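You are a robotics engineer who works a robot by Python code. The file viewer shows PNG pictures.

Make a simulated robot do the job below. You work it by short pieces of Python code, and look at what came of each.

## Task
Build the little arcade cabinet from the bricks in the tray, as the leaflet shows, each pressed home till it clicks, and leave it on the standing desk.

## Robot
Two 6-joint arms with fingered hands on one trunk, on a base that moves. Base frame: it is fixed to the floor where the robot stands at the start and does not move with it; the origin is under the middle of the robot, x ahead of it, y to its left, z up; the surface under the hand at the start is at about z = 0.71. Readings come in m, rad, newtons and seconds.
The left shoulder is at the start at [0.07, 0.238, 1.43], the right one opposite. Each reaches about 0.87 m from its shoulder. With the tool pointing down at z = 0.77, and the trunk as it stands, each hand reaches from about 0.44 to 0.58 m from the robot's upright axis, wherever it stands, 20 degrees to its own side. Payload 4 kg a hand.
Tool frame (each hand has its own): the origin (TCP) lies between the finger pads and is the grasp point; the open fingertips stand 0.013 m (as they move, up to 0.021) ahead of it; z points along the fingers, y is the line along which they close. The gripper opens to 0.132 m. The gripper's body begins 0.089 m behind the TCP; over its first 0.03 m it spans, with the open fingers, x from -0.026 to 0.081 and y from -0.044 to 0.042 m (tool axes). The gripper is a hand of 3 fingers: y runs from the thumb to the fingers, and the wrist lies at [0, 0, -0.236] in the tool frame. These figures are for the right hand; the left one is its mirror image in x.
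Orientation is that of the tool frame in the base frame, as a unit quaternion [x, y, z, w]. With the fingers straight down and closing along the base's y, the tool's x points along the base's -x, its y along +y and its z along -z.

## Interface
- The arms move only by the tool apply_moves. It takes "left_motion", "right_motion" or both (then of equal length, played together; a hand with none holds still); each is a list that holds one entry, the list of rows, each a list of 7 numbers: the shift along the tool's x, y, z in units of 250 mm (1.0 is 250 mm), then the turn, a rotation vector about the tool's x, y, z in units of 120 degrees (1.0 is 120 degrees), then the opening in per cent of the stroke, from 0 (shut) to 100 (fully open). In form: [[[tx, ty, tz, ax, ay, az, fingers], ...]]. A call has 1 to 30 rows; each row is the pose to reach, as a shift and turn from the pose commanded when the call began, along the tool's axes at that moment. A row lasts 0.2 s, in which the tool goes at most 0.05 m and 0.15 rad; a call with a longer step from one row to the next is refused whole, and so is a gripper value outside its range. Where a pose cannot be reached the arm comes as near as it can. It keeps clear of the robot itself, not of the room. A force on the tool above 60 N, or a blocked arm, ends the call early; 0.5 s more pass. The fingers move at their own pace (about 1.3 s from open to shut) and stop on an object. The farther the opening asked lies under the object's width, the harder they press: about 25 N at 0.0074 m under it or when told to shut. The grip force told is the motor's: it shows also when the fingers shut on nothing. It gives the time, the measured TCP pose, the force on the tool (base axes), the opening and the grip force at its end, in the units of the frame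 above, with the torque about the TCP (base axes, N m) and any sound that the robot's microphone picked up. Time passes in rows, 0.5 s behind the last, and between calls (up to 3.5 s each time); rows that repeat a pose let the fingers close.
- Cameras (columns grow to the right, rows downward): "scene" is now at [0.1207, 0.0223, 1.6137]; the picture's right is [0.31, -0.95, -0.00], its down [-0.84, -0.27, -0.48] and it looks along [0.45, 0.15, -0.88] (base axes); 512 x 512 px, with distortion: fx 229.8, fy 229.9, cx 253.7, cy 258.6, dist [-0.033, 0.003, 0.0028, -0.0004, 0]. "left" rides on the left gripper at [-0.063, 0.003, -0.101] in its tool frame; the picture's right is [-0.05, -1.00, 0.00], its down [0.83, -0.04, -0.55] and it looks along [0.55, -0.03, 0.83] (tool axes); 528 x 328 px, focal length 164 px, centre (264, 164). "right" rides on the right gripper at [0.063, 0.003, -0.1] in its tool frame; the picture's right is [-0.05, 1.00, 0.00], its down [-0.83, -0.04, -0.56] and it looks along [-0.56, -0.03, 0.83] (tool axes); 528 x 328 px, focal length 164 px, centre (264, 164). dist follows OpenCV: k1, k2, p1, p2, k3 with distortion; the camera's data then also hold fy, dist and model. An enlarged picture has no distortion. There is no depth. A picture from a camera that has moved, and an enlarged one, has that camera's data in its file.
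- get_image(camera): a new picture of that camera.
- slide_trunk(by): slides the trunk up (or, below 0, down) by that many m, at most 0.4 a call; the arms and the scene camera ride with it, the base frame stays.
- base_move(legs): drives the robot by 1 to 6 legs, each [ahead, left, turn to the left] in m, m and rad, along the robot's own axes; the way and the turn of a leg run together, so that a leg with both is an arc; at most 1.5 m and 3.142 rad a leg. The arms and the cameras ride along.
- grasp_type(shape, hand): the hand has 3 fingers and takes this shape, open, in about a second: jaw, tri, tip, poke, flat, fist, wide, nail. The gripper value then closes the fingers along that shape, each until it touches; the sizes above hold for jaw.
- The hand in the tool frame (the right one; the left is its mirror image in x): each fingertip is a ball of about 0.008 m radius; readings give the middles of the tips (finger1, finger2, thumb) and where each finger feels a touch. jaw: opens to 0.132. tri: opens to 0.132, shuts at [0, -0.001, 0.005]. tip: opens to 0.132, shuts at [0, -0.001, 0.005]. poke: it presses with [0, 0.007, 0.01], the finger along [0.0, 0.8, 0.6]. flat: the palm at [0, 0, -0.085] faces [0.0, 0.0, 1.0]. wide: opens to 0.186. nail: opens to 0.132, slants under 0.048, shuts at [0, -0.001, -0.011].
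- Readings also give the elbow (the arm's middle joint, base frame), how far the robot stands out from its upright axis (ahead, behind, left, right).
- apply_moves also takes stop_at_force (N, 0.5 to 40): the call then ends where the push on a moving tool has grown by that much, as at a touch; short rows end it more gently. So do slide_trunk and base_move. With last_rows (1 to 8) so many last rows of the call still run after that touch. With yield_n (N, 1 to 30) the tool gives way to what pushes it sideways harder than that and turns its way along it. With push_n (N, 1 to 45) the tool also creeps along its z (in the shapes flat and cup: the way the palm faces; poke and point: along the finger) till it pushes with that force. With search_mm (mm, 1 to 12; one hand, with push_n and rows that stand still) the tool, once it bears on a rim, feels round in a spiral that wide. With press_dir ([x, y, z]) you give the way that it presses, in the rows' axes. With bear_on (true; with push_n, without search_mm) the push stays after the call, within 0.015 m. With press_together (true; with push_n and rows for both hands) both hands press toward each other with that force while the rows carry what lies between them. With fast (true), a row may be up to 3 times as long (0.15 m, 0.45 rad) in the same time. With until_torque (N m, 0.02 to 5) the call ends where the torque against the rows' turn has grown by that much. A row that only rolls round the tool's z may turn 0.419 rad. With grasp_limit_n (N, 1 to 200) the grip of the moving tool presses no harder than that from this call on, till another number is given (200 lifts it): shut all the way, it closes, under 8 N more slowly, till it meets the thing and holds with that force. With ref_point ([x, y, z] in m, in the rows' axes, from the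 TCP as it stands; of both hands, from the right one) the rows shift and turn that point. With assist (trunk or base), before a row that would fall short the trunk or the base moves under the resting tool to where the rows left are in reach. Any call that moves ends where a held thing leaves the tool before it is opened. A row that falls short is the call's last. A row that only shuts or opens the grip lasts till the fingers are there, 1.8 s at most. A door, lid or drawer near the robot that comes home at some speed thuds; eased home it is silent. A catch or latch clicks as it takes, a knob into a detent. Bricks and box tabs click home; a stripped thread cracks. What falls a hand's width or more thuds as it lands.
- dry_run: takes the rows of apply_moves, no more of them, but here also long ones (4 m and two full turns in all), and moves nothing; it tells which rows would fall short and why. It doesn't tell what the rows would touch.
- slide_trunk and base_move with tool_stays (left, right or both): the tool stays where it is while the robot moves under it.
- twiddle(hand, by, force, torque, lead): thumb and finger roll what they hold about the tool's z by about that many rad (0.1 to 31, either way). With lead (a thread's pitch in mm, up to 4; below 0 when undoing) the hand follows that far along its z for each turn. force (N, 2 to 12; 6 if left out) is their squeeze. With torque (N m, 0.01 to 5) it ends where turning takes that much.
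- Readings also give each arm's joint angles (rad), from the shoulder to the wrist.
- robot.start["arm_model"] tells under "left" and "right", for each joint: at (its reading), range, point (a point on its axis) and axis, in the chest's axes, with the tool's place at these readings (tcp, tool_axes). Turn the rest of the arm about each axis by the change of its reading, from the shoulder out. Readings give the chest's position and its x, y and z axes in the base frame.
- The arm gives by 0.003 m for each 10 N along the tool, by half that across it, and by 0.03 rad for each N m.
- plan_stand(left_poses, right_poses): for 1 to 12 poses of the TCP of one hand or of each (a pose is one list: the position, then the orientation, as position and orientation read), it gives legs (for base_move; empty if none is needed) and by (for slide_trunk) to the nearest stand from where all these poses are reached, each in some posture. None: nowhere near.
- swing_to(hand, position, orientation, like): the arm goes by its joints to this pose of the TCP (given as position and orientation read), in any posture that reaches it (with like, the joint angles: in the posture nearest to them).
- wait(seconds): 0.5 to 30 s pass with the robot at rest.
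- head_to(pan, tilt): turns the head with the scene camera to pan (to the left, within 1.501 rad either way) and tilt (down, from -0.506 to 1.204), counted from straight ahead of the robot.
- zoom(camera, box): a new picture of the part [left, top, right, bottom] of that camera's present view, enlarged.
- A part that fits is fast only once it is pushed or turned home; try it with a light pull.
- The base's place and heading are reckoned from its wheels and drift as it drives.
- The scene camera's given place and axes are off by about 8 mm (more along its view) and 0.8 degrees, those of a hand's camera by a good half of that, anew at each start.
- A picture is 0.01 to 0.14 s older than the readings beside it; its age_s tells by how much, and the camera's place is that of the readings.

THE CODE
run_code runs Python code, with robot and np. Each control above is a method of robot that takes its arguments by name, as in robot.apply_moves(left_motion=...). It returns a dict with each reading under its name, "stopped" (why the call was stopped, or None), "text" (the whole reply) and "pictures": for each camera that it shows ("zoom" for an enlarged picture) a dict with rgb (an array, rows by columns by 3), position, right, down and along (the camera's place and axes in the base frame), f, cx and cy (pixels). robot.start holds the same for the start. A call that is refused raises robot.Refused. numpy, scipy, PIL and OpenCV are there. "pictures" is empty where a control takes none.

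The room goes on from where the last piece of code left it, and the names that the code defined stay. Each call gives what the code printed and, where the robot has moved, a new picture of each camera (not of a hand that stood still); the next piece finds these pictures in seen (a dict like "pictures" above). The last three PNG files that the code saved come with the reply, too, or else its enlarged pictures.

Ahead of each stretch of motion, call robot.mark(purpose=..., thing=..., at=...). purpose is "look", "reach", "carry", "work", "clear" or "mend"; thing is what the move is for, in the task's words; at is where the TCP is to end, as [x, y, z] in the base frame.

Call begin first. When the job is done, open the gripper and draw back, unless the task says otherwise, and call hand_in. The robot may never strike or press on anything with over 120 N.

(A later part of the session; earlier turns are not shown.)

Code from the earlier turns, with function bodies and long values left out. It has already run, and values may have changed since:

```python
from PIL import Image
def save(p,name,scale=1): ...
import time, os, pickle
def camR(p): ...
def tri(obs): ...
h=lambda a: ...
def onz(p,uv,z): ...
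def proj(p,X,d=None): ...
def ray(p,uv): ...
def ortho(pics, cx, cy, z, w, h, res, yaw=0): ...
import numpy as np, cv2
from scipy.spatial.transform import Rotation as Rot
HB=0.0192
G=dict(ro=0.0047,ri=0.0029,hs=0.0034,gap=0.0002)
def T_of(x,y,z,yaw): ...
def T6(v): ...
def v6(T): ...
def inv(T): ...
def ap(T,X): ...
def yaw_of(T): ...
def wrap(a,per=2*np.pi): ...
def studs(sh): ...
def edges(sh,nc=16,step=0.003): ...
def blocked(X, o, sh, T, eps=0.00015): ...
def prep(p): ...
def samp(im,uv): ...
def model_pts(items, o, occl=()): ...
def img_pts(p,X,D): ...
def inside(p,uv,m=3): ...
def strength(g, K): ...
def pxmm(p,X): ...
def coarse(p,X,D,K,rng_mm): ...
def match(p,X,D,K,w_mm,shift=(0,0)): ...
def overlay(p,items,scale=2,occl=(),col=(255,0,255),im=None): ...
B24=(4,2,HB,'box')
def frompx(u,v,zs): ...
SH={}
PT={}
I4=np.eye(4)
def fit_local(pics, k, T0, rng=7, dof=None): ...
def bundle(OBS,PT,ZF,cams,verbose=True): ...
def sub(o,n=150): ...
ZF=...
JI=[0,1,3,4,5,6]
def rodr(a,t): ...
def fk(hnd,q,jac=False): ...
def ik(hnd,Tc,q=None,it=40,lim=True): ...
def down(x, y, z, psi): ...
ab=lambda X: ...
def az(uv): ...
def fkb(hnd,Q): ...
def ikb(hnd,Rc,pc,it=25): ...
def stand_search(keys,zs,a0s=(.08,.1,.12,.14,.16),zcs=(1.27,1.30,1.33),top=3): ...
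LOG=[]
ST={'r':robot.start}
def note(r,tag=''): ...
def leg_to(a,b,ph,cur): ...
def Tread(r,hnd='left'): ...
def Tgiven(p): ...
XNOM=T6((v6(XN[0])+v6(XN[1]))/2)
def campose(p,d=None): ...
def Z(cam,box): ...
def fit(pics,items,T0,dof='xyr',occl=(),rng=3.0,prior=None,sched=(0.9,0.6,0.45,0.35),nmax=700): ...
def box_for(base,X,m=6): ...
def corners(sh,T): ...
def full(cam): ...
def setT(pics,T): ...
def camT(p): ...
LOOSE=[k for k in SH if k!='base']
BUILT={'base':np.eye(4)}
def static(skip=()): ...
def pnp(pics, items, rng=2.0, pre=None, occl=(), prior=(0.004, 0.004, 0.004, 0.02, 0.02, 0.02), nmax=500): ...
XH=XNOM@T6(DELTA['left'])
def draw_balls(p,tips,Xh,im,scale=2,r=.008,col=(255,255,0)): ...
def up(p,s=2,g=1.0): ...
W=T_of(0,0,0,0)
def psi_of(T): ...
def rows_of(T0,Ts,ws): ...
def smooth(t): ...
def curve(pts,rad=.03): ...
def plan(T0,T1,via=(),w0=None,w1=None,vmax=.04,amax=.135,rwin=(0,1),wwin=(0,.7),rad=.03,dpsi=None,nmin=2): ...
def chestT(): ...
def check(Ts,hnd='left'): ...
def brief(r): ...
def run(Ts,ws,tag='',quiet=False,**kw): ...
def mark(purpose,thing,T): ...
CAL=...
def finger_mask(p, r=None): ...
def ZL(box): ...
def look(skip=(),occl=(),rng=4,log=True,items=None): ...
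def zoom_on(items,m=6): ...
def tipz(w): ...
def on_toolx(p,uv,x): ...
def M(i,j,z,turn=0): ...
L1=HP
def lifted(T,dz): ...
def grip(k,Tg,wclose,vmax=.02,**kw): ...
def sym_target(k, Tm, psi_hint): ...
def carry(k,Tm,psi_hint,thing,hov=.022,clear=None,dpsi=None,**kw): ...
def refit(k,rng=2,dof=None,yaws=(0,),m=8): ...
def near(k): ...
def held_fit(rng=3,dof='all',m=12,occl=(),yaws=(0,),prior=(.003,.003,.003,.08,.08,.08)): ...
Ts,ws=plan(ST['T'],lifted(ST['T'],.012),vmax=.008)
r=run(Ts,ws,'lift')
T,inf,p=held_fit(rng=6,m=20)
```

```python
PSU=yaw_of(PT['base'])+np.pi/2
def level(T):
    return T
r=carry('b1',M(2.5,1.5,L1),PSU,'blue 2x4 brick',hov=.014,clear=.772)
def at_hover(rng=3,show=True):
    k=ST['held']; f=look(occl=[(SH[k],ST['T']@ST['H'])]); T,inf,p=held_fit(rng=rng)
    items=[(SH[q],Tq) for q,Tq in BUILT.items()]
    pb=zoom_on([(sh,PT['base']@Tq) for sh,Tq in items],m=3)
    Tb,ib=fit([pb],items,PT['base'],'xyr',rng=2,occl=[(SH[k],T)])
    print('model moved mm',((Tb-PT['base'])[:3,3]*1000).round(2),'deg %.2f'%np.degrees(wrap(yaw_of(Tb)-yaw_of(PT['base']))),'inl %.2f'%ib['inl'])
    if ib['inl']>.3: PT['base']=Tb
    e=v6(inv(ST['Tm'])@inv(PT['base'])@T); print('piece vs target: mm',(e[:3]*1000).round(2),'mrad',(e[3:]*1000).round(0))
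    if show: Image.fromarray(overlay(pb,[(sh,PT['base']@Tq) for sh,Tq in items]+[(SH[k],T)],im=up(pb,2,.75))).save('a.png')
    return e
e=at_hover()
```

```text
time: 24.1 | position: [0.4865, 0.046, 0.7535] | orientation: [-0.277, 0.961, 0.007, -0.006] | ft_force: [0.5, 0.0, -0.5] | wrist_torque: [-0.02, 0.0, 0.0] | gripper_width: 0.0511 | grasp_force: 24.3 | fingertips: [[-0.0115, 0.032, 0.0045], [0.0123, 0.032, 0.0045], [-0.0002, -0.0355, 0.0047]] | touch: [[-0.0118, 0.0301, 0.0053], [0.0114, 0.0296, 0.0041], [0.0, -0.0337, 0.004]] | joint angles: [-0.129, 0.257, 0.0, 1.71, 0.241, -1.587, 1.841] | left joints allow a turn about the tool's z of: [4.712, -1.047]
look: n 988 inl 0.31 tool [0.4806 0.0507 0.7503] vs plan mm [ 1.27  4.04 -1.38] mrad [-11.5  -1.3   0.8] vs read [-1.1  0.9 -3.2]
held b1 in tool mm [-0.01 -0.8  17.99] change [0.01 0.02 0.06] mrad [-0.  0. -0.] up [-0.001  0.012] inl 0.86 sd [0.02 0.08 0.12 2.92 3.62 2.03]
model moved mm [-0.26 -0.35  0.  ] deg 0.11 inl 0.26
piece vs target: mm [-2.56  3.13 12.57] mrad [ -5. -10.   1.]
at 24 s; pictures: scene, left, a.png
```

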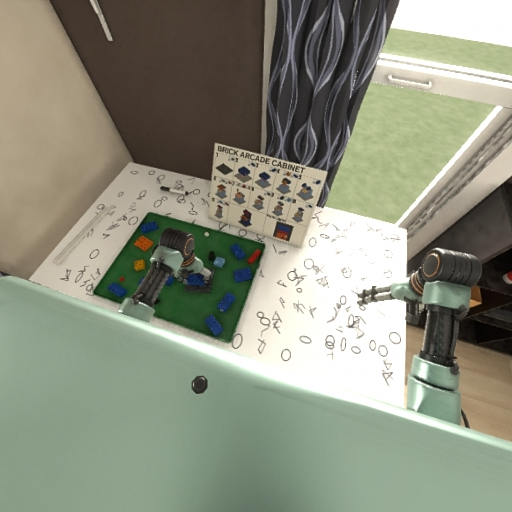

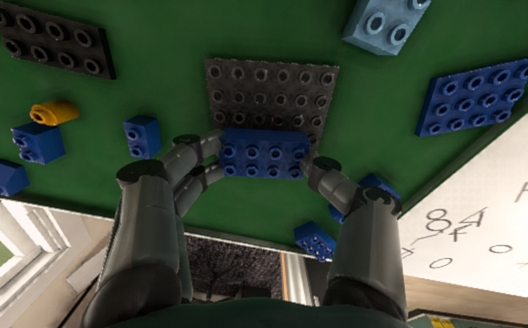

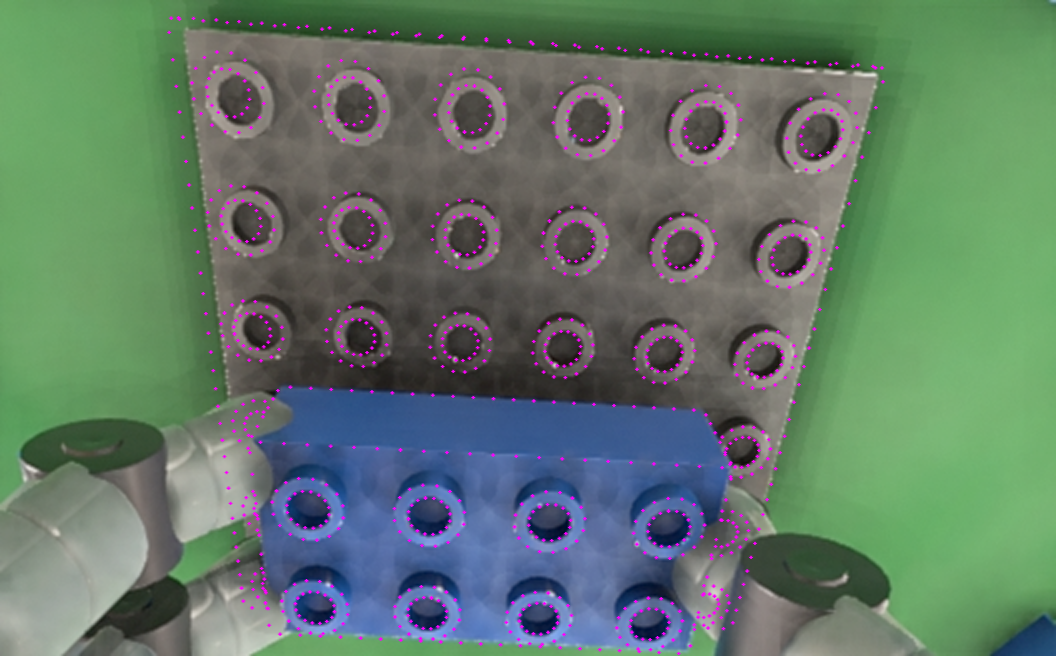

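```python
CAL.pop()
def pnp(pics,items,rng=2.0,pre=None,occl=(),prior=(.004,.004,.004,.02,.02,.02),nmax=500,sched=(0.9,0.6,0.45,0.35)):
    C,inf=fit(pics,items,I4 if pre is None else pre,'all',rng=rng,prior=list(prior),occl=occl,nmax=nmax,sched=sched)
    Tc=inv(C)@camT(pics[0]); setT(pics,Tc); return Tc,inf
def look(skip=(),occl=(),rng=3,log=True,items=None,held=None):
    f=full('left'); tiles=[ZL([x,y,x+176,y+109]) for x in (0,176,352) for y in (0,109)]
    Tr=W@Tread(ST['r']); Tg_=W@Tgiven(f)@inv(XNOM); Tm=Tr.copy(); Tm[:3,3]=(Tr[:3,3]+Tg_[:3,3])/2
    it=static(skip) if items is None else items; it=[(sh,T) for sh,T in it if np.linalg.norm(T[:2,3]-Tm[:2,3])<.3]; best=None
    for T0 in (Tm,ST['T'],lifted(Tm,.002),lifted(Tm,-.002)):
        setT(tiles,T0@XH); oc=list(occl)+([(SH[ST['held']],T0@ST['H'])] if ST.get('held') else [])
        Tc,inf=pnp(tiles,it,rng=rng,occl=oc,sched=(1.,.9,.7,.5)); Tc,inf=pnp(tiles,it,rng=0,occl=oc,sched=(.6,.45,.35))
        if best is None or inf['inl']>best[1]['inl']: best=(Tc,inf)
        if inf['inl']>.55: break
    Tc,inf=best; setT([f]+tiles,Tc)
    T=Tc@inv(XH); d=T[:3,3]-ST['T'][:3,3]; dr=Rot.from_matrix(T[:3,:3]@ST['T'][:3,:3].T).as_rotvec()
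    print('look: n',inf['n'],'inl %.2f'%inf['inl'],'tool',T[:3,3],'vs plan mm',(d*1000).round(2),'mrad',(dr*1000).round(1),'vs read',((T-Tm)[:3,3]*1000).round(1))
    if log and inf['inl']>.5: CAL.append(dict(stand=ST['stand'],Tc=Tc,Tr=Tread(ST['r']),Tg=Tgiven(f),plan=ST['T'].copy()))
    ST['T']=T; ST['f']=f; ST['tiles']=tiles; ST['inf']=inf; return f
ST['T']=lifted(PT['base']@ST['Tm']@inv(ST['H']),.014)
def at_hover(rng=3,show=True,dof='all'):
    k=ST['held']; f=look(); T,inf,p=held_fit(rng=rng,dof=dof)
    items=[(SH[q],Tq) for q,Tq in BUILT.items()]
    pb=zoom_on([(sh,PT['base']@Tq) for sh,Tq in items],m=3); ST['pb']=pb
    Tb,ib=fit([pb],items,PT['base'],'xyr',rng=2,occl=[(SH[k],T)])
    print('model moved mm',((Tb-PT['base'])[:3,3]*1000).round(2),'deg %.2f'%np.degrees(wrap(yaw_of(Tb)-yaw_of(PT['base']))),'inl %.2f'%ib['inl'])
    if ib['inl']>.4: PT['base']=Tb
    e=v6(inv(ST['Tm'])@inv(PT['base'])@T); print('piece vs target: mm',(e[:3]*1000).round(2),'mrad',(e[3:]*1000).round(0))
    if show: Image.fromarray(overlay(pb,[(sh,PT['base']@Tq) for sh,Tq in items]+[(SH[k],T)],im=up(pb,2,.75))).save('a.png')
    return e
e=at_hover()
pics=ST['tiles']+[ST['pb']]; g0=dict(G)
for key,vals in (('hs',(.0030,.0032,.0034,.0036,.0038,.0040)),('gap',(.0001,.0002,.0003,.0004)),('ro',(.0046,.0047,.0048)),('ri',(.0027,.0028,.0029))):
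    o=[]
    for v in vals:
        G[key]=v; _,i1=fit([ST['hp']],[(B24,I4)],ST['T']@ST['H'],'all',rng=0,sched=(.5,.35)); _,i2=fit(pics,static(),I4,'all',rng=0,sched=(.5,.35),occl=[(B24,ST['T']@ST['H'])])
        o.append((v,round(i1['rms'],3),round(i2['rms'],3),round(i1['x'][3]*1000)))
    G.update(g0); print(key,o)
```

```text
look: n 1883 inl 0.79 tool [0.4811 0.0513 0.753 ] vs plan mm [1.73 4.62 1.25] mrad [ 6.8  1.1 -4.1] vs read [-0.6  0.6 -0.7]
held b1 in tool mm [-0.03 -0.79 17.91] change [-0.03  0.01 -0.08] mrad [-1.  1.  0.] up [ 0.002 -0.007] inl 0.86 sd [0.02 0.08 0.12 2.92 3.69 2.04]
model moved mm [ 0.   -0.03  0.  ] deg -0.01 inl 0.83
piece vs target: mm [-3.12  4.02 15.33] mrad [ 2.  7. -4.]
hs [(0.003, 0.066, 0.088, -3), (0.0032, 0.069, 0.089, -2), (0.0034, 0.068, 0.089, 0), (0.0036, 0.066, 0.085, -1), (0.0038, 0.061, 0.084, -4), (0.004, 0.048, 0.083, -8)]
gap [(0.0001, 0.071, 0.09, -6), (0.0002, 0.068, 0.089, 0), (0.0003, 0.071, 0.087, 5), (0.0004, 0.071, 0.09, 6)]
ro [(0.0046, 0.074, 0.096, -3), (0.0047, 0.068, 0.089, 0), (0.0048, 0.093, 0.117, 4)]
ri [(0.0027, 0.106, 0.118, 2), (0.0028, 0.068, 0.089, 0), (0.0029, 0.068, 0.086, 1)]
at 24 s; pictures: a.png
```

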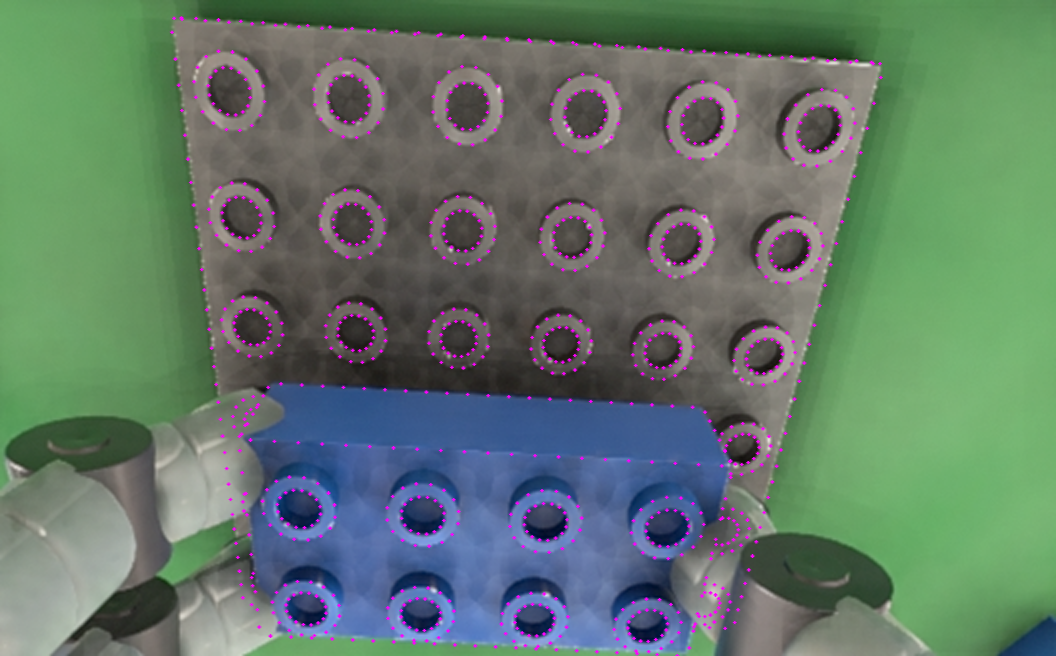

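```python
for hs in (.0040,.0042,.0044,.0045,.0046,.0048,.0050):
    o=[]
    for gap in (.0001,.0002,.0003):
        G['hs']=hs; G['gap']=gap; G['ri']=.00285
        _,i1=fit([ST['hp']],[(B24,I4)],ST['T']@ST['H'],'all',rng=0,sched=(.7,.5,.35)); _,i2=fit(pics,static(),T_of(0,0,.0034-hs,0),'all',rng=0,sched=(.7,.5,.35),occl=[(B24,ST['T']@ST['H'])])
        ee=np.concatenate([q['e'][q['K']>=2] for q in i2['obs']]); e1=np.concatenate([q['e'][q['K']>=2] for q in i1['obs']])
        o.append((gap,round(i1['rms'],3),round(float(np.median(abs(e1))),3),round(i2['rms'],3),round(float(np.median(abs(ee))),3),round(i1['x'][3]*1000)))
    print(hs,o)
G.update(g0)
```

```text
0.004 [(0.0001, 0.054, 0.058, 0.084, 0.136, -8), (0.0002, 0.042, 0.021, 0.081, 0.122, -8), (0.0003, 0.057, 0.068, 0.081, 0.127, -8)]
0.0042 [(0.0001, 0.044, 0.036, 0.083, 0.126, -12), (0.0002, 0.052, 0.052, 0.083, 0.132, -11), (0.0003, 0.059, 0.089, 0.085, 0.146, -10)]
0.0044 [(0.0001, 0.057, 0.066, 0.083, 0.149, -16), (0.0002, 0.057, 0.102, 0.088, 0.152, -14), (0.0003, 0.056, 0.065, 0.084, 0.162, -11)]
0.0045 [(0.0001, 0.062, 0.08, 0.088, 0.166, -17), (0.0002, 0.058, 0.118, 0.09, 0.164, -14), (0.0003, 0.052, 0.047, 0.083, 0.154, -10)]
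0.0046 [(0.0001, 0.062, 0.099, 0.089, 0.186, -19), (0.0002, 0.057, 0.107, 0.09, 0.187, -15), (0.0003, 0.051, 0.061, 0.086, 0.161, -10)]
0.0048 [(0.0001, 0.063, 0.133, 0.09, 0.22, -19), (0.0002, 0.064, 0.133, 0.09, 0.216, -14), (0.0003, 0.061, 0.106, 0.086, 0.186, -11)]
0.005 [(0.0001, 0.06, 0.198, 0.09, 0.237, -19), (0.0002, 0.061, 0.166, 0.087, 0.202, -15), (0.0003, 0.066, 0.167, 0.082, 0.183, -13)]
at 24 s; pictures: none, as the robot has not moved
```

```python
G.update(hs=.004,gap=.0002,ri=.00285,ro=.0047); ZF-=.0006
for k in PT: PT[k][2,3]=ZF
e=at_hover(show=False); CAL.pop(-2)
def qof(tag,n=-1): return np.array([l for t,l in LOG if t==tag][n]['left_joint angles'])[JI]
Rc=chestT()[:3,:3]
def dq(q,d,r):
    T,J,_=fk('left',q,True); return np.linalg.solve(J,np.r_[Rc.T@np.array(d),Rc.T@np.array(r)])
seq=[('hover b1',qof('trunk'),qof('hover b1'),(-.57,-2.32,-.7),(-1.9,.4,1.3)),('reopen',qof('hover b1'),qof('reopen'),(-1.9,.27,1.72),(-2.2,-.6,2.2)),
('centre',qof('reopen'),qof('centre'),(-.15,-.41,-.39),(-.9,-1,-.2)),('lift',qof('centre'),qof('lift',0),(.72,.9,.74),(-1.2,1.9,1.4)),
('down',qof('lift',0),qof('down again'),(.36,-1.25,.63),(-.9,.5,-1.9)),('lift',qof('down again'),qof('lift'),(-2,-1.05,-1.9),(.8,-1.2,.2)),('carry',qof('lift'),qof('carry b1'),(1.73,4.62,1.25),(6.8,1.1,-4.1))]
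cum=np.zeros(6)
for n,qa,qb,d,r_ in seq:
    x=dq(qb,d,r_); cum+=x; print(n.ljust(9),'moved',((qb-qa)*1000).round(0),'err',x.round(1),'cum',cum.round(1))
```

```text
look: n 1953 inl 0.87 tool [0.4811 0.0512 0.753 ] vs plan mm [ 0.01 -0.03 -0.01] mrad [ 0.3 -0.2 -0.1] vs read [-0.6  0.6 -0.7]
held b1 in tool mm [ 0.24 -0.87 18.62] change [ 0.27 -0.08  0.71] mrad [ 3.  8. -2.] up [ 0.007 -0.001] inl 0.97 sd [0.02 0.07 0.1  2.13 3.02 1.76]
model moved mm [-0.01 -0.01  0.  ] deg -0.02 inl 0.90
piece vs target: mm [-3.02  3.76 15.21] mrad [-5.  4. -2.]
hover b1  moved [-582.  457.  262.  382.  369. -405.] err [-2.2 -7.7  1.6 -5.3 -1.4 -1.2] cum [-2.2 -7.7  1.6 -5.3 -1.4 -1.2]
reopen    moved [  30.  -89. -142.  -65.   85.  -91.] err [-7.7 10.7  7.9 10.3  1.8  8.2] cum [-9.9  3.1  9.5  5.   0.4  7. ]
centre    moved [  21.  -22.  -17.  -17.   -7. -156.] err [-1.  -0.5 -0.5  0.5  2.2 -0.7] cum [-10.9   2.6   9.    5.6   2.6   6.3]
lift      moved [-10.  35.  56.  28. -38.  35.] err [ 4.1  2.7 -1.3  4.  -4.7  1.5] cum [-6.8  5.2  7.7  9.5 -2.   7.8]
down      moved [ -4. -62. -42. -54.  38. -35.] err [ 0.1 -3.3  3.1 -2.3 -4.1 -1.9] cum [-6.6  2.  10.8  7.2 -6.1  5.9]
lift      moved [-16.  21.  40.  12. -21.  21.] err [-6.7 -2.7 -1.3 -3.9  8.8 -0.9] cum [-13.3  -0.8   9.6   3.3   2.7   5.1]
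carry     moved [ 360. -158. -210. -124. -180.  885.] err [ 8.7  5.8 -6.1 -0.8 -1.6 -4.9] cum [-4.7  5.   3.4  2.5  1.2  0.1]
at 24 s; pictures: 226_zoom.png, 227_zoom.png, 228_zoom.png
```

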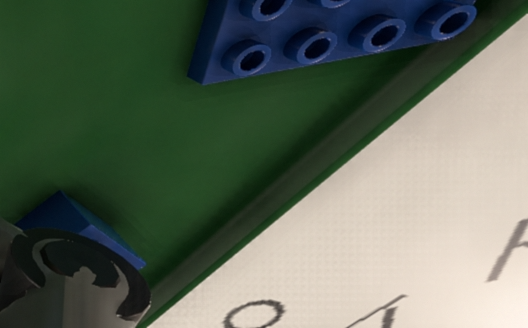

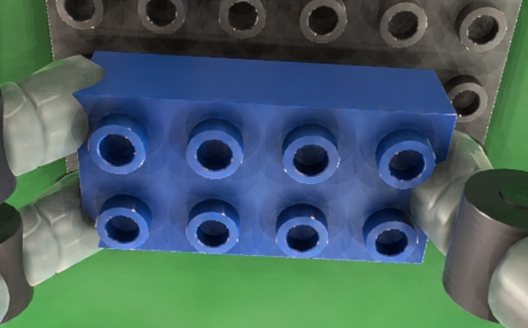

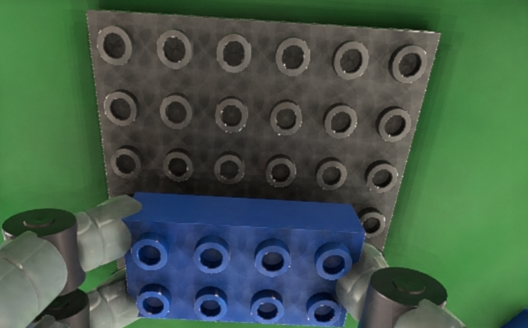

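```python
MV=[]   # moves with measured ends, for learning the arm's errors
def target_tool(dz=0,level=1.0):
    return lifted(PT['base']@ST['Tm']@inv(ST['H']),dz)
def step_to(T1,tag,vmax=.008,**kw):
    T0=ST['T'].copy(); Ts,ws=plan(T0,T1,vmax=vmax); MV.append(dict(tag=tag,T0=T0,T1=T1.copy(),q0=np.array(ST['r']['left_joint angles'])[JI])); return run(Ts,ws,tag,**kw)
r=step_to(target_tool(.0062),'near b1')
e=at_hover()
```

```text
time: 24.9 | position: [0.4847, 0.0399, 0.7434] | orientation: [-0.278, 0.961, 0.009, -0.002] | ft_force: [-0.4, 0.5, -0.6] | wrist_torque: [-0.01, 0.02, -0.01] | gripper_width: 0.0511 | grasp_force: 24.4 | fingertips: [[-0.0115, 0.032, 0.0045], [0.0123, 0.032, 0.0045], [-0.0002, -0.0355, 0.0047]] | touch: [[-0.0117, 0.0307, 0.0055], [0.0119, 0.0301, 0.005], [0.0, -0.0333, 0.0043]] | joint angles: [-0.14, 0.236, 0.0, 1.693, 0.216, -1.553, 1.834] | left joints allow a turn about the tool's z of: [4.712, -1.047]
look: n 1729 inl 0.87 tool [0.4802 0.0458 0.7431] vs plan mm [ 0.74 -0.89 -0.81] mrad [ 5.5  0.9 -2.5] vs read [ 0.   1.2 -0.7]
held b1 in tool mm [ 0.2  -0.83 18.55] change [-0.04  0.04 -0.06] mrad [-2.  0.  1.] up [ 0.002 -0.007] inl 0.99 sd [0.02 0.06 0.09 2.14 2.94 1.67]
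model moved mm [-0.   -0.02  0.  ] deg -0.00 inl 0.90
piece vs target: mm [1.   0.24 5.45] mrad [ 2.  7. -4.]
at 25 s; pictures: scene, left, a.png
```

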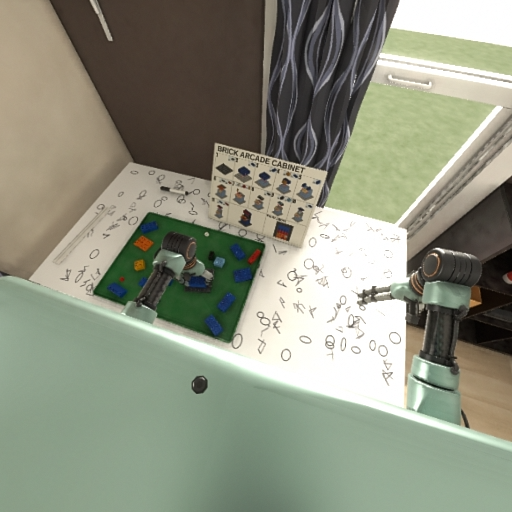

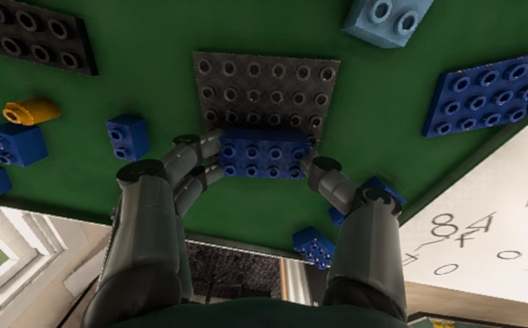

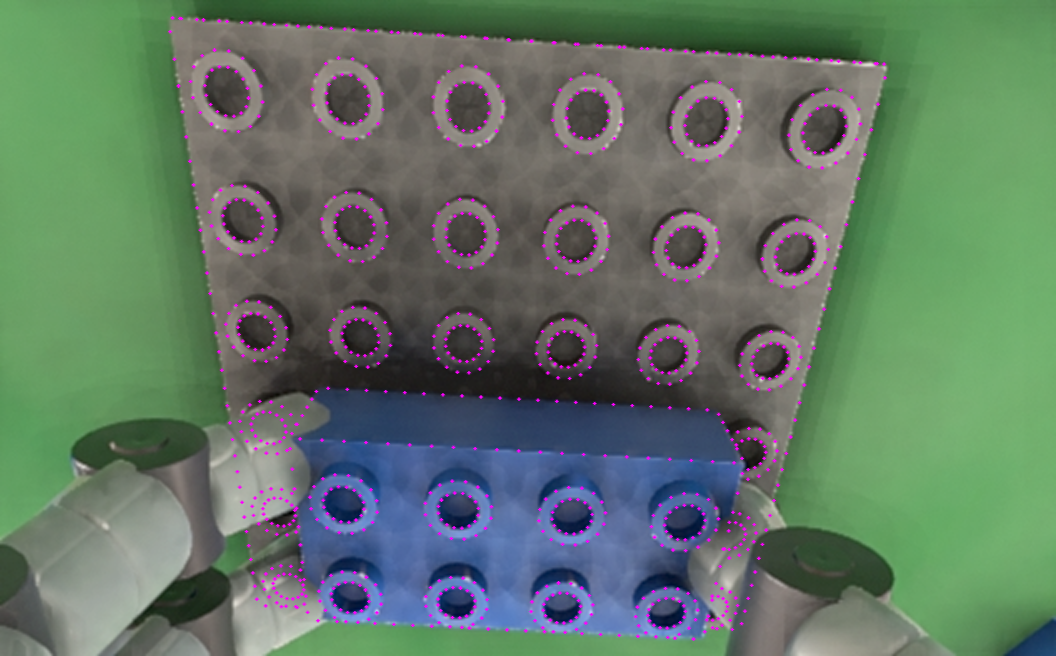

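```python
mark('work','blue 2x4 brick',target_tool(0))
Ts=[target_tool(.005),target_tool(.0035),target_tool(.002),target_tool(.0005)]
r=run(Ts,[ST['w']]*4,'set b1',stop_at_force=5)
e=at_hover()
```

```text
time: 26.2 | position: [0.4832, 0.0412, 0.741] | orientation: [-0.281, 0.96, 0.006, -0.001] | ft_force: [-1.2, 1.6, 2.2] | wrist_torque: [-0.02, 0.01, 0.01] | gripper_width: 0.0516 | grasp_force: 25.4 | fingertips: [[-0.0115, 0.032, 0.0045], [0.0118, 0.0333, 0.0044], [-0.0002, -0.0355, 0.0047]] | joint angles: [-0.143, 0.241, 0.0, 1.688, 0.229, -1.543, 1.843] | left joints allow a turn about the tool's z of: [4.712, -1.047]
look: n 1166 inl 0.56 tool [0.4782 0.0461 0.7405] vs plan mm [-1.16 -0.51  2.31] mrad [ 2.2 -1.4  4.6] vs read [-0.2  0.8 -1.2]
held b1 in tool mm [-0.   -0.75 18.57] change [-0.2   0.08  0.02] mrad [ 1.  0. -1.] up [-0.002 -0.001] inl 0.99 sd [0.02 0.06 0.09 2.16 2.89 1.71]
model moved mm [-0.95 -0.15  0.  ] deg 0.37 inl 0.90
piece vs target: mm [-0.01 -0.12  2.79] mrad [ 2. -0. -1.]
at 26 s; pictures: scene, a.png
```

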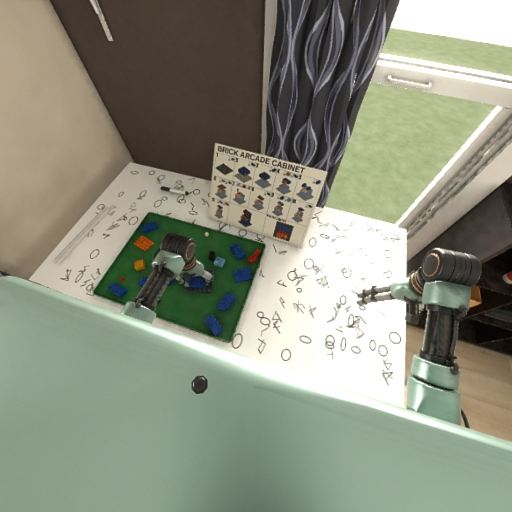

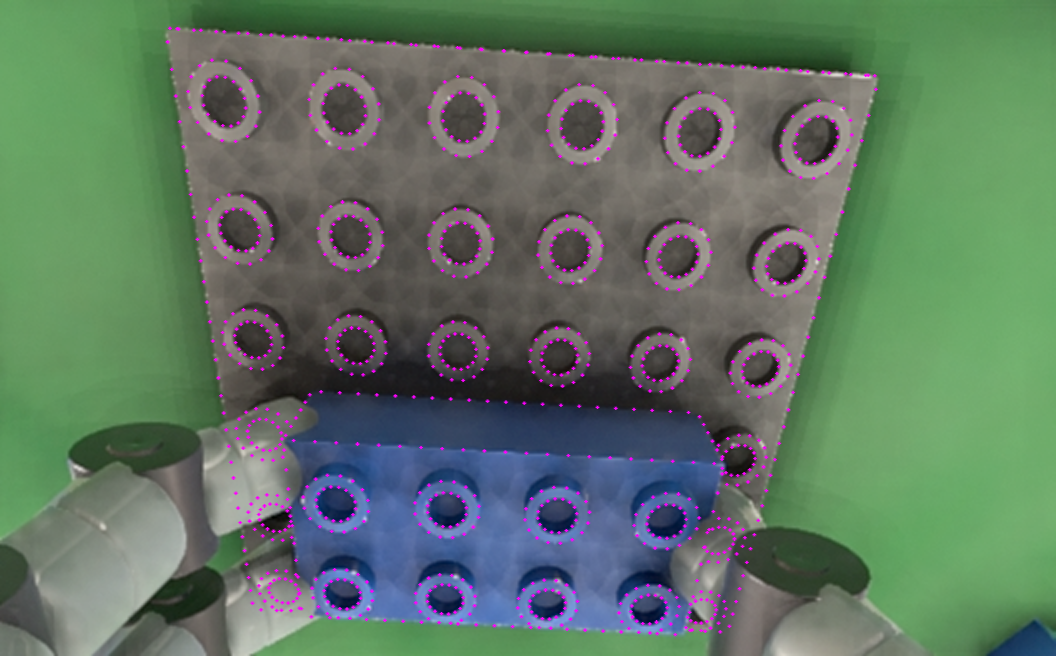

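```python
r=run([ST['T']]*2,[ST['w']]*2,'press b1',push_n=25,search_mm=1)
e=at_hover()
```

```text
time: 43.9 | position: [0.4814, 0.0409, 0.7368] | orientation: [-0.268, 0.963, -0.015, 0.005] | ft_force: [-1.6, -1.7, 20.3] | mean force: [-1.02, 0.95, 5.33] | wrist_torque: [0.1, 0.0, -0.01] | gripper_width: 0.0521 | grasp_force: 25.0 | fingertips: [[-0.0121, 0.031, 0.004], [0.0112, 0.0312, 0.0038], [0.0005, -0.0361, 0.0022]] | touch: [[-0.0126, 0.0299, 0.0048], [0.0124, 0.0303, 0.0046], [-0.0003, -0.0338, 0.0028]] | joint angles: [-0.15, 0.274, 0.0, 1.669, 0.305, -1.506, 1.813] | left joints allow a turn about the tool's z of: [4.712, -1.047] | the left tool went since the first touch: [-0.0012, -0.0004, -0.0037]
look: n 1142 inl 0.56 tool [0.4747 0.0451 0.7368] vs plan mm [-1.95  0.41 -0.04] mrad [  1.4 -12.9  13.6] vs read [-2.3 -0.1 -0.5]
held b1 in tool mm [-3.39 -1.44 14.22] change [-3.39 -0.69 -4.36] mrad [-13. -70.   1.] up [-0.088 -0.013] inl 0.97 sd [0.02 0.06 0.09 2.13 2.75 1.69]
model moved mm [ 0.11 -0.08  0.  ] deg 0.24 inl 0.88
piece vs target: mm [ 0.18 -0.24  3.52] mrad [ 81. -36. -18.]
at 44 s; pictures: scene, left, a.png
```

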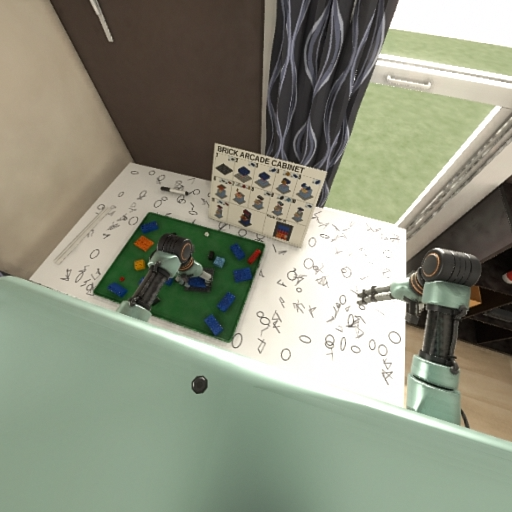

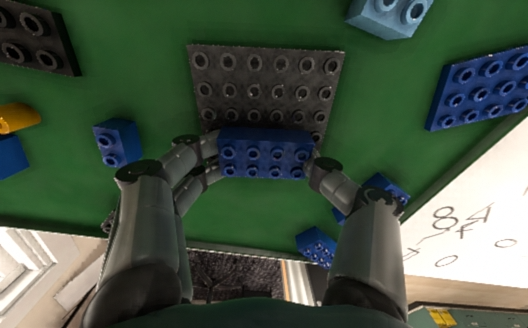

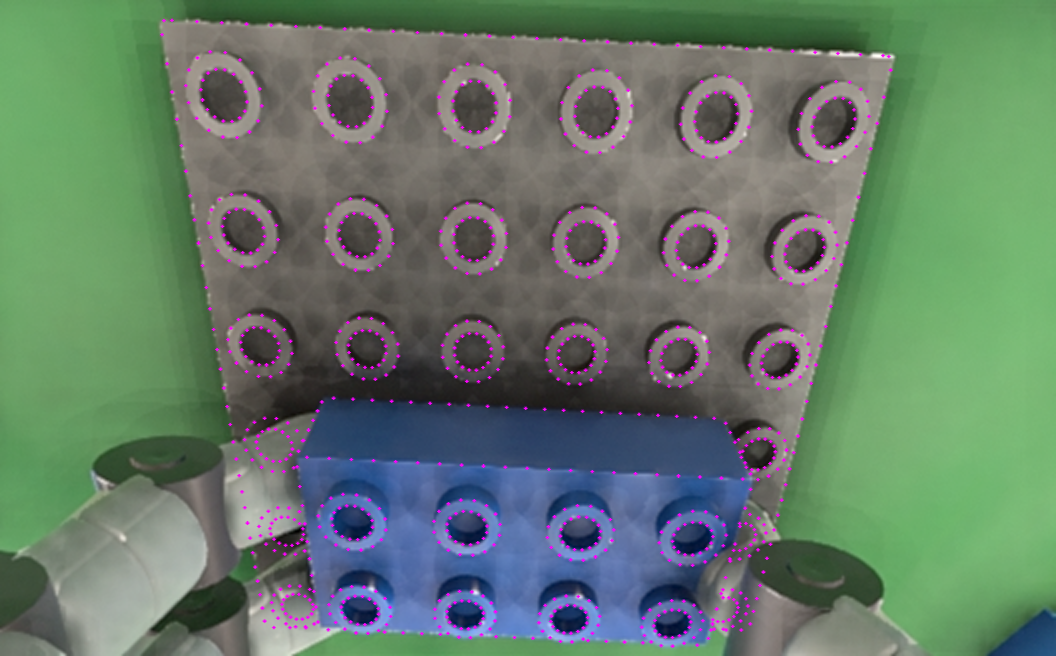

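```python
d=robot.dry_run(left_motion=[[[0,0,0,0,0,0,ST['w']/.132*100]]]); print({k:v for k,v in d.items() if k!='pictures'})
print(ap(inv(W)@ST['T'],np.array(ST['r']['left_fingertips'])))
print(ST['T'][:3,2])
```

```text
{'stopped': None, 'text': 'every row is in reach\nleft fingertips at the last pose, as now bent (base frame): [[0.475, 0.076, 0.725], [0.455, 0.063, 0.725], [0.5, 0.012, 0.728]]', 'every row is in reach': '', 'left fingertips at the last pose, as now bent (base frame)': [[0.475, 0.076, 0.725], [0.455, 0.063, 0.725], [0.5, 0.012, 0.728]]}
[[0.4735 0.0739 0.7318]
 [0.4536 0.0618 0.7317]
 [0.4981 0.0104 0.7359]]
[ 0.0309 -0.0245 -0.9992]
at 44 s; pictures: scene
```

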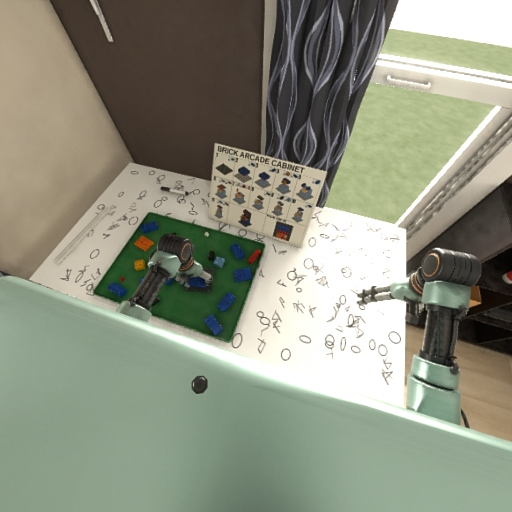

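```python
KEY='left fingertips at the last pose, as now bent (base frame)'
def cmd_pose(n=14,verbose=False):
    rs=np.random.RandomState(5); A=[];B=[]; tips=np.array(ST['r']['left_fingertips'])
    for i in range(n):
        v=np.r_[rs.uniform(-.06,.06,2),rs.uniform(-.08,0),0,0,rs.uniform(-.8,.8)]
        d=robot.dry_run(left_motion=[[[*(v[:3]/.25),*(v[3:]/np.radians(120)),ST['w']/.132*100]]])
        if KEY not in d: continue
        A.append(ap(T6(v),tips)); B.append(d[KEY])
    A=np.vstack(A);B=np.vstack(B); R,_=Rot.align_vectors(B-B.mean(0),A-A.mean(0)); T=np.eye(4); T[:3,:3]=R.as_matrix(); T[:3,3]=B.mean(0)-R.apply(A.mean(0))
    if verbose: print('res mm',(ap(T,A)-B).std(0)*1000,len(A))
    return W@T
def dT(A,B): return np.r_[(A-B)[:3,3],Rot.from_matrix(A[:3,:3]@B[:3,:3].T).as_rotvec()]*1000
t0=time.time(); Cm=cmd_pose(verbose=True); print(time.time()-t0,Cm,dT(ST['T'],Cm))
```

```text
res mm [0.4034 0.4753 0.3747] 42
1.3417694568634033 [[-0.8528 -0.5221  0.0116  0.4763]
 [-0.5222  0.8524 -0.0276  0.0467]
 [ 0.0045 -0.0296 -0.9996  0.7294]
 [ 0.      0.      0.      1.    ]] [ -1.6465  -1.5248   7.3119   2.9753 -19.1476   7.0777]
at 44 s; pictures: scene
```

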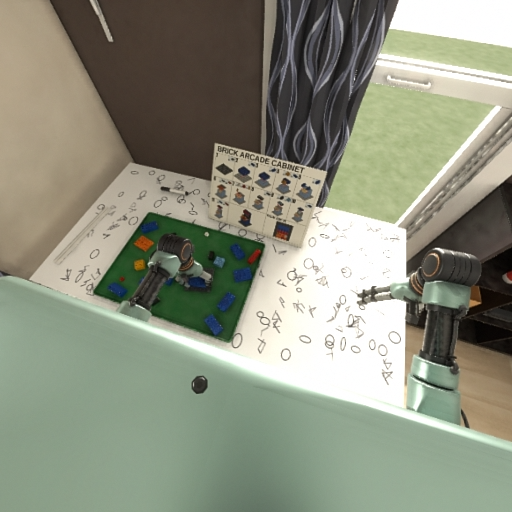

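```python
ST['C']=Cm; ST['E']=np.zeros(3)
def run(Ts,ws,tag='',quiet=False,**kw):
    # Ts are poses to command, in the map frame
    e,mg,q=check(Ts)
    assert e<1e-3 and mg.min()>.01,('reach',e,mg)
    assert len(Ts)<=30,len(Ts)
    r=note(robot.apply_moves(left_motion=[rows_of(ST['C'],Ts,ws)],**kw),tag); MV.append(dict(tag=tag,Cs=[ST['C'].copy()]+[T.copy() for T in Ts],kw=kw))
    ST['C']=Ts[-1].copy(); ST['w']=ws[-1]; ST['T']=Ts[-1].copy()
    if r['stopped'] or 'push_n' in kw or 'stop_at_force' in kw:
        ST['C']=cmd_pose(); ST['T']=W@Tread(r); MV[-1]['Cs'].append(ST['C'].copy())
    if not quiet: brief(r)
    return r
_look=look
def look(**kw):
    f=_look(**kw); ST['D']=dT(ST['T'],ST['C']); print('   actual - commanded',ST['D'].round(1))
    if MV and ST['inf']['inl']>.5: MV[-1].update(T=ST['T'].copy(),Tc=ST['f']['T'].copy(),q=np.array(ST['r']['left_joint angles'])[JI],F=ST['r']['left_ft_force'],chest=chestT())
    return f
k='b1'; Tt=PT['base']@ST['Tm']; ps_=yaw_of(PT['base'])+np.pi/2
T1=down(*ST['T'][:2,3],ST['T'][2,3]+.0005,ps_); T2=down(*Tt[:2,3],.765,ps_)
mark('mend','blue 2x4 brick',T2)
Ts=[T1,T1]+plan(T1,T2,vmax=.016)[0]+[T2]; ws=[ST['w'],.074]+[.074]*(len(Ts)-3)+[.031]
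r=run(Ts,ws,'release b1'); ST['held']=None
PT['b1']=lifted(Tt,.003)
f=look(occl=[(B24,PT['b1'])])
p=zoom_on([(B24,PT['b1'])],m=25); T,inf=fit([p],[(B24,I4)],PT['b1'],'all',rng=3)
pb=zoom_on([(SH['base'],PT['base'])],m=3); Tb,ib=fit([pb],[(SH['base'],I4)],PT['base'],'xyr',rng=3,occl=[(B24,T)]); print(dT(Tb,PT['base']),ib['inl']); PT['base']=Tb
print(v6(inv(Tb@ST['Tm'])@T)*1000,inf['inl'])
Image.fromarray(overlay(p,[(B24,T),(SH['base'],Tb)],im=up(p,2,.7))).save('a.png')
```

```text
time: 47.1 | position: [0.4834, 0.0422, 0.7654] | orientation: [-0.283, 0.959, -0.002, 0.0] | ft_force: [-0.7, -0.4, -0.4] | wrist_torque: [-0.01, -0.01, -0.02] | gripper_width: 0.0292 | grasp_force: 0.1 | fingertips: [[-0.0121, 0.0236, 0.0052], [0.0124, 0.0225, 0.0048], [-0.0002, -0.0241, 0.0045]] | joint angles: [-0.15, 0.279, 0.0, 1.766, 0.279, -1.607, 1.871] | left joints allow a turn about the tool's z of: [4.887, -1.047]
look: n 1555 inl 0.58 tool [0.4786 0.0475 0.7651] vs plan mm [-0.22  1.82  0.13] mrad [-2.  -3.3 -2.1] vs read [-0.8  1.2 -0.9]
   actual - commanded [-0.2  1.8  0.1 -2.  -3.3 -2.1]
[-1.7537  0.5904  0.      0.      0.     10.9952] 0.16714285714285715
[  3.729    0.8306   2.0473  -8.4721 -17.5779 -26.5371] 0.24
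at 47 s; pictures: scene, left, a.png
```

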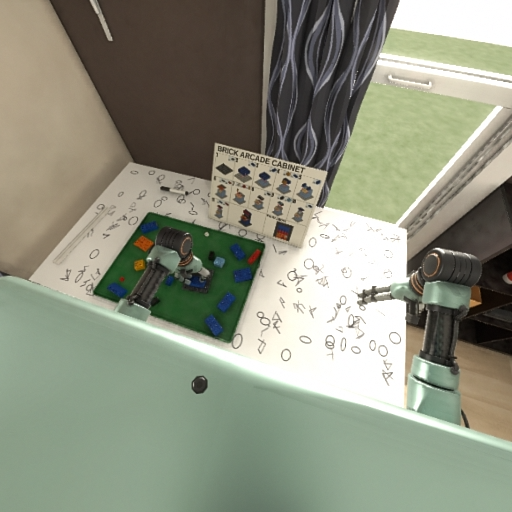

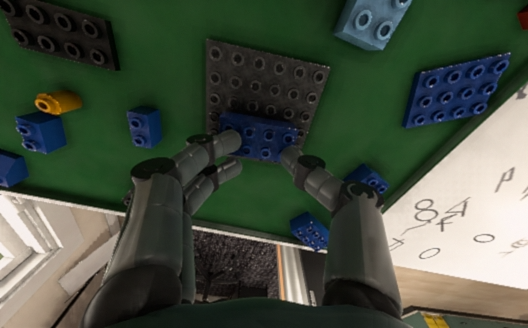

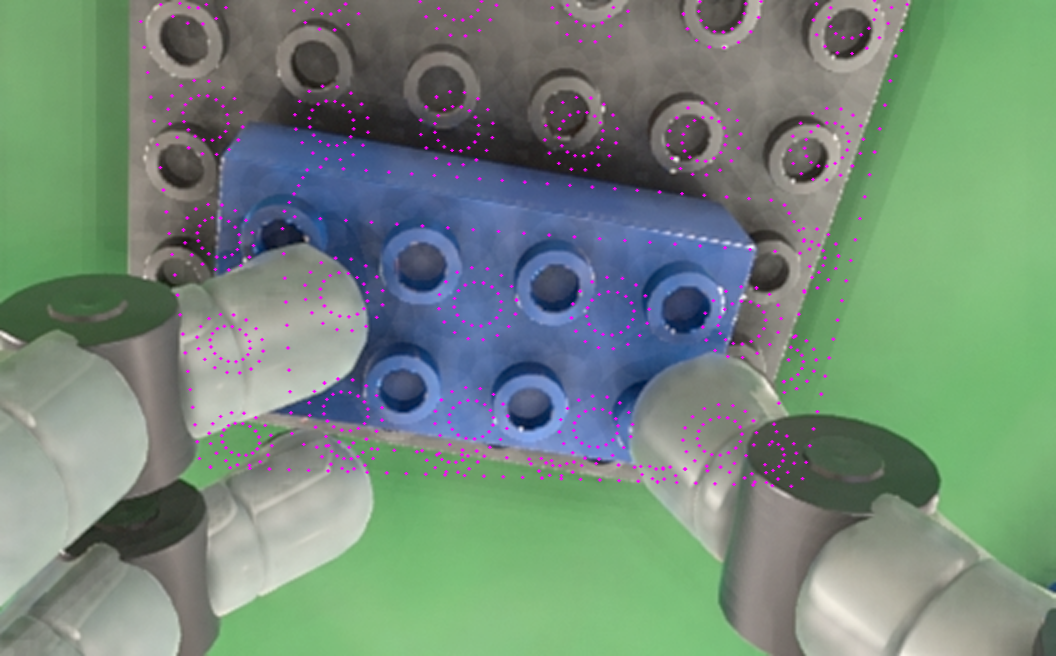

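```python
def refit_model(yaws=(0,),rng=3,occl=(),m=8,extra=()):
    items=[(SH[q],Tq) for q,Tq in BUILT.items()]+list(extra); pb=zoom_on([(sh,PT['base']@Tq) for sh,Tq in items],m=m); ST['pb']=pb; best=None
    for a in yaws:
        Tb,ib=fit([pb],items,PT['base']@T_of(0,0,0,np.radians(a)),'xyr',rng=rng,occl=occl)
        if best is None or ib['inl']>best[1]['inl']: best=(Tb,ib)
        if ib['inl']>.7: break
    Tb,ib=best; print('model moved mm',((Tb-PT['base'])[:3,3]*1000).round(2),'deg %.2f'%np.degrees(wrap(yaw_of(Tb)-yaw_of(PT['base']))),'inl %.2f'%ib['inl'])
    if ib['inl']>.4: PT['base']=Tb
    return ib['inl']
def seat(k,Tm,dz=.002,rng=2,m=14,show=True,dof='all'):
    # where the let-go piece k sits against its place Tm
    T0=lifted(PT['base']@Tm,dz); p=zoom_on([(SH[k],T0)],m=m); best=None; oc=[(SH[q],PT['base']@Tq) for q,Tq in BUILT.items() if q!=k]
    if SH[k][3]=='round' and dof=='all': dof='xyzt'
    for z in (0,.002,-.002):
        T,inf=fit([p],[(SH[k],I4)],lifted(T0,z),dof,rng=rng,occl=oc,prior=[.003,.003,.003,.08,.08,.08])
        if best is None or inf['inl']>best[1]['inl']: best=(T,inf)
        if inf['inl']>.7: break
    T,inf=best; e=v6(inv(PT['base']@Tm)@T); print(k,'seat: mm',(e[:3]*1000).round(2),'mrad',(e[3:]*1000).round(0),'inl %.2f'%inf['inl'],'sd',(inf['sd']*1000).round(2))
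    if show: Image.fromarray(overlay(p,[(SH[k],T)]+oc,im=up(p,2,.7))).save('a.png')
    return T,e
refit_model(yaws=(-8,-5,-11,-2),rng=8,extra=[(B24,lifted(ST['Tm'],.003))])
f=look(occl=[(B24,lifted(PT['base']@ST['Tm'],.003))]); refit_model(occl=[(B24,lifted(PT['base']@ST['Tm'],.003))])
T,e=seat('b1',ST['Tm'],.003)
```

```text
model moved mm [1.33 4.66 0.  ] deg -8.26 inl 0.69
look: n 2071 inl 0.84 tool [0.4786 0.0475 0.7651] vs plan mm [-0.01  0.01  0.  ] mrad [-0.1  0.   0. ] vs read [-0.8  1.2 -0.9]
   actual - commanded [-0.2  1.8  0.1 -2.  -3.3 -2.1]
model moved mm [0.02 0.01 0.  ] deg -0.03 inl 0.82
b1 seat: mm [-0.01 -0.06  3.69] mrad [-71.  39.   2.] inl 0.91 sd [0.02 0.05 0.11 2.74 3.85 1.63]
at 47 s; pictures: a.png
```

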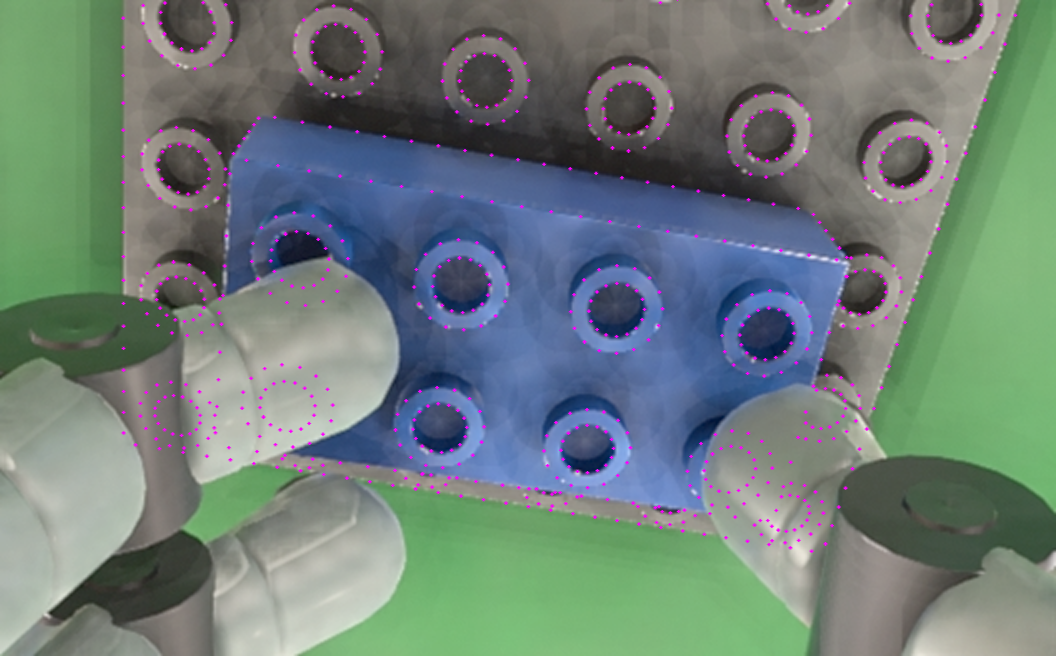

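```python
TIP=.0133
Tt=PT['base']@ST['Tm']; Tp=down(*Tt[:2,3],Tt[2,3]+.0037+HB+.004+TIP+.002,yaw_of(PT['base'])+np.pi/2); Tp[:2,3]-=np.array([-.0002,.001])
mark('work','blue 2x4 brick',lifted(Tp,-.006))
Ts,ws=plan(ST['C'],Tp,vmax=.008); r=run(Ts,ws,'over b1')
f=look(occl=[(B24,T)]); print('brick in tool',(inv(ST['T'])@Tt)[:3,3]*1000)
r=run([ST['C']]*6,[ST['w']]*6,'press b1',push_n=25)
f=look(occl=[(B24,T)],log=False); refit_model(occl=[(B24,T)]); T,e=seat('b1',ST['Tm'],.001)
```

```text
time: 47.7 | position: [0.4815, 0.048, 0.764] | orientation: [-0.219, 0.976, -0.002, -0.001] | ft_force: [-0.2, -0.1, 1.8] | wrist_torque: [0.02, 0.04, 0.01] | gripper_width: 0.0301 | grasp_force: 0.1 | fingertips: [[-0.0121, 0.0236, 0.0052], [0.0124, 0.0225, 0.0048], [0.0005, -0.0248, 0.0048]] | joint angles: [-0.148, 0.293, 0.0, 1.751, 0.293, -1.595, 1.738] | left joints allow a turn about the tool's z of: [4.712, -1.222]
look: n 1466 inl 0.58 tool [0.4766 0.0527 0.7626] vs plan mm [-0.98  0.89  1.25] mrad [-2.8 -1.2  0.9] vs read [-0.7  0.1 -1.3]
   actual - commanded [-1.   0.9  1.3 -2.8 -1.2  0.9]
brick in tool [-0.7574 -0.1077 43.4514]
time: 49.2 | position: [0.483, 0.0499, 0.7557] | orientation: [-0.218, 0.976, 0.007, 0.003] | ft_force: [-3.2, 1.0, 25.3] | mean force: [-2.62, 0.86, 15.57] | wrist_torque: [0.47, 0.04, 0.27] | gripper_width: 0.0327 | grasp_force: 0.1 | fingertips: [[-0.0122, 0.0245, 0.0036], [0.0128, 0.0244, 0.0052], [0.0004, -0.0258, 0.0039]] | joint angles: [-0.145, 0.279, 0.0, 1.723, 0.265, -1.566, 1.724] | left joints allow a turn about the tool's z of: [4.712, -1.222]
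look: n 1371 inl 0.55 tool [0.4776 0.0543 0.7554] vs plan mm [-0.59  0.57 -0.32] mrad [ 0.6 -2.7 -2.2] vs read [-0.4  0.6 -0.4]
   actual - commanded [ 0.1  1.6  9.4 18.2 -2.8  1.1]
model moved mm [0.94 1.72 0.  ] deg -0.93 inl 0.87
b1 seat: mm [-0.02 -0.17  1.04] mrad [-78.   1.  -3.] inl 0.97 sd [0.02 0.05 0.11 2.9  3.99 1.75]
at 49 s; pictures: scene, left, a.png
```

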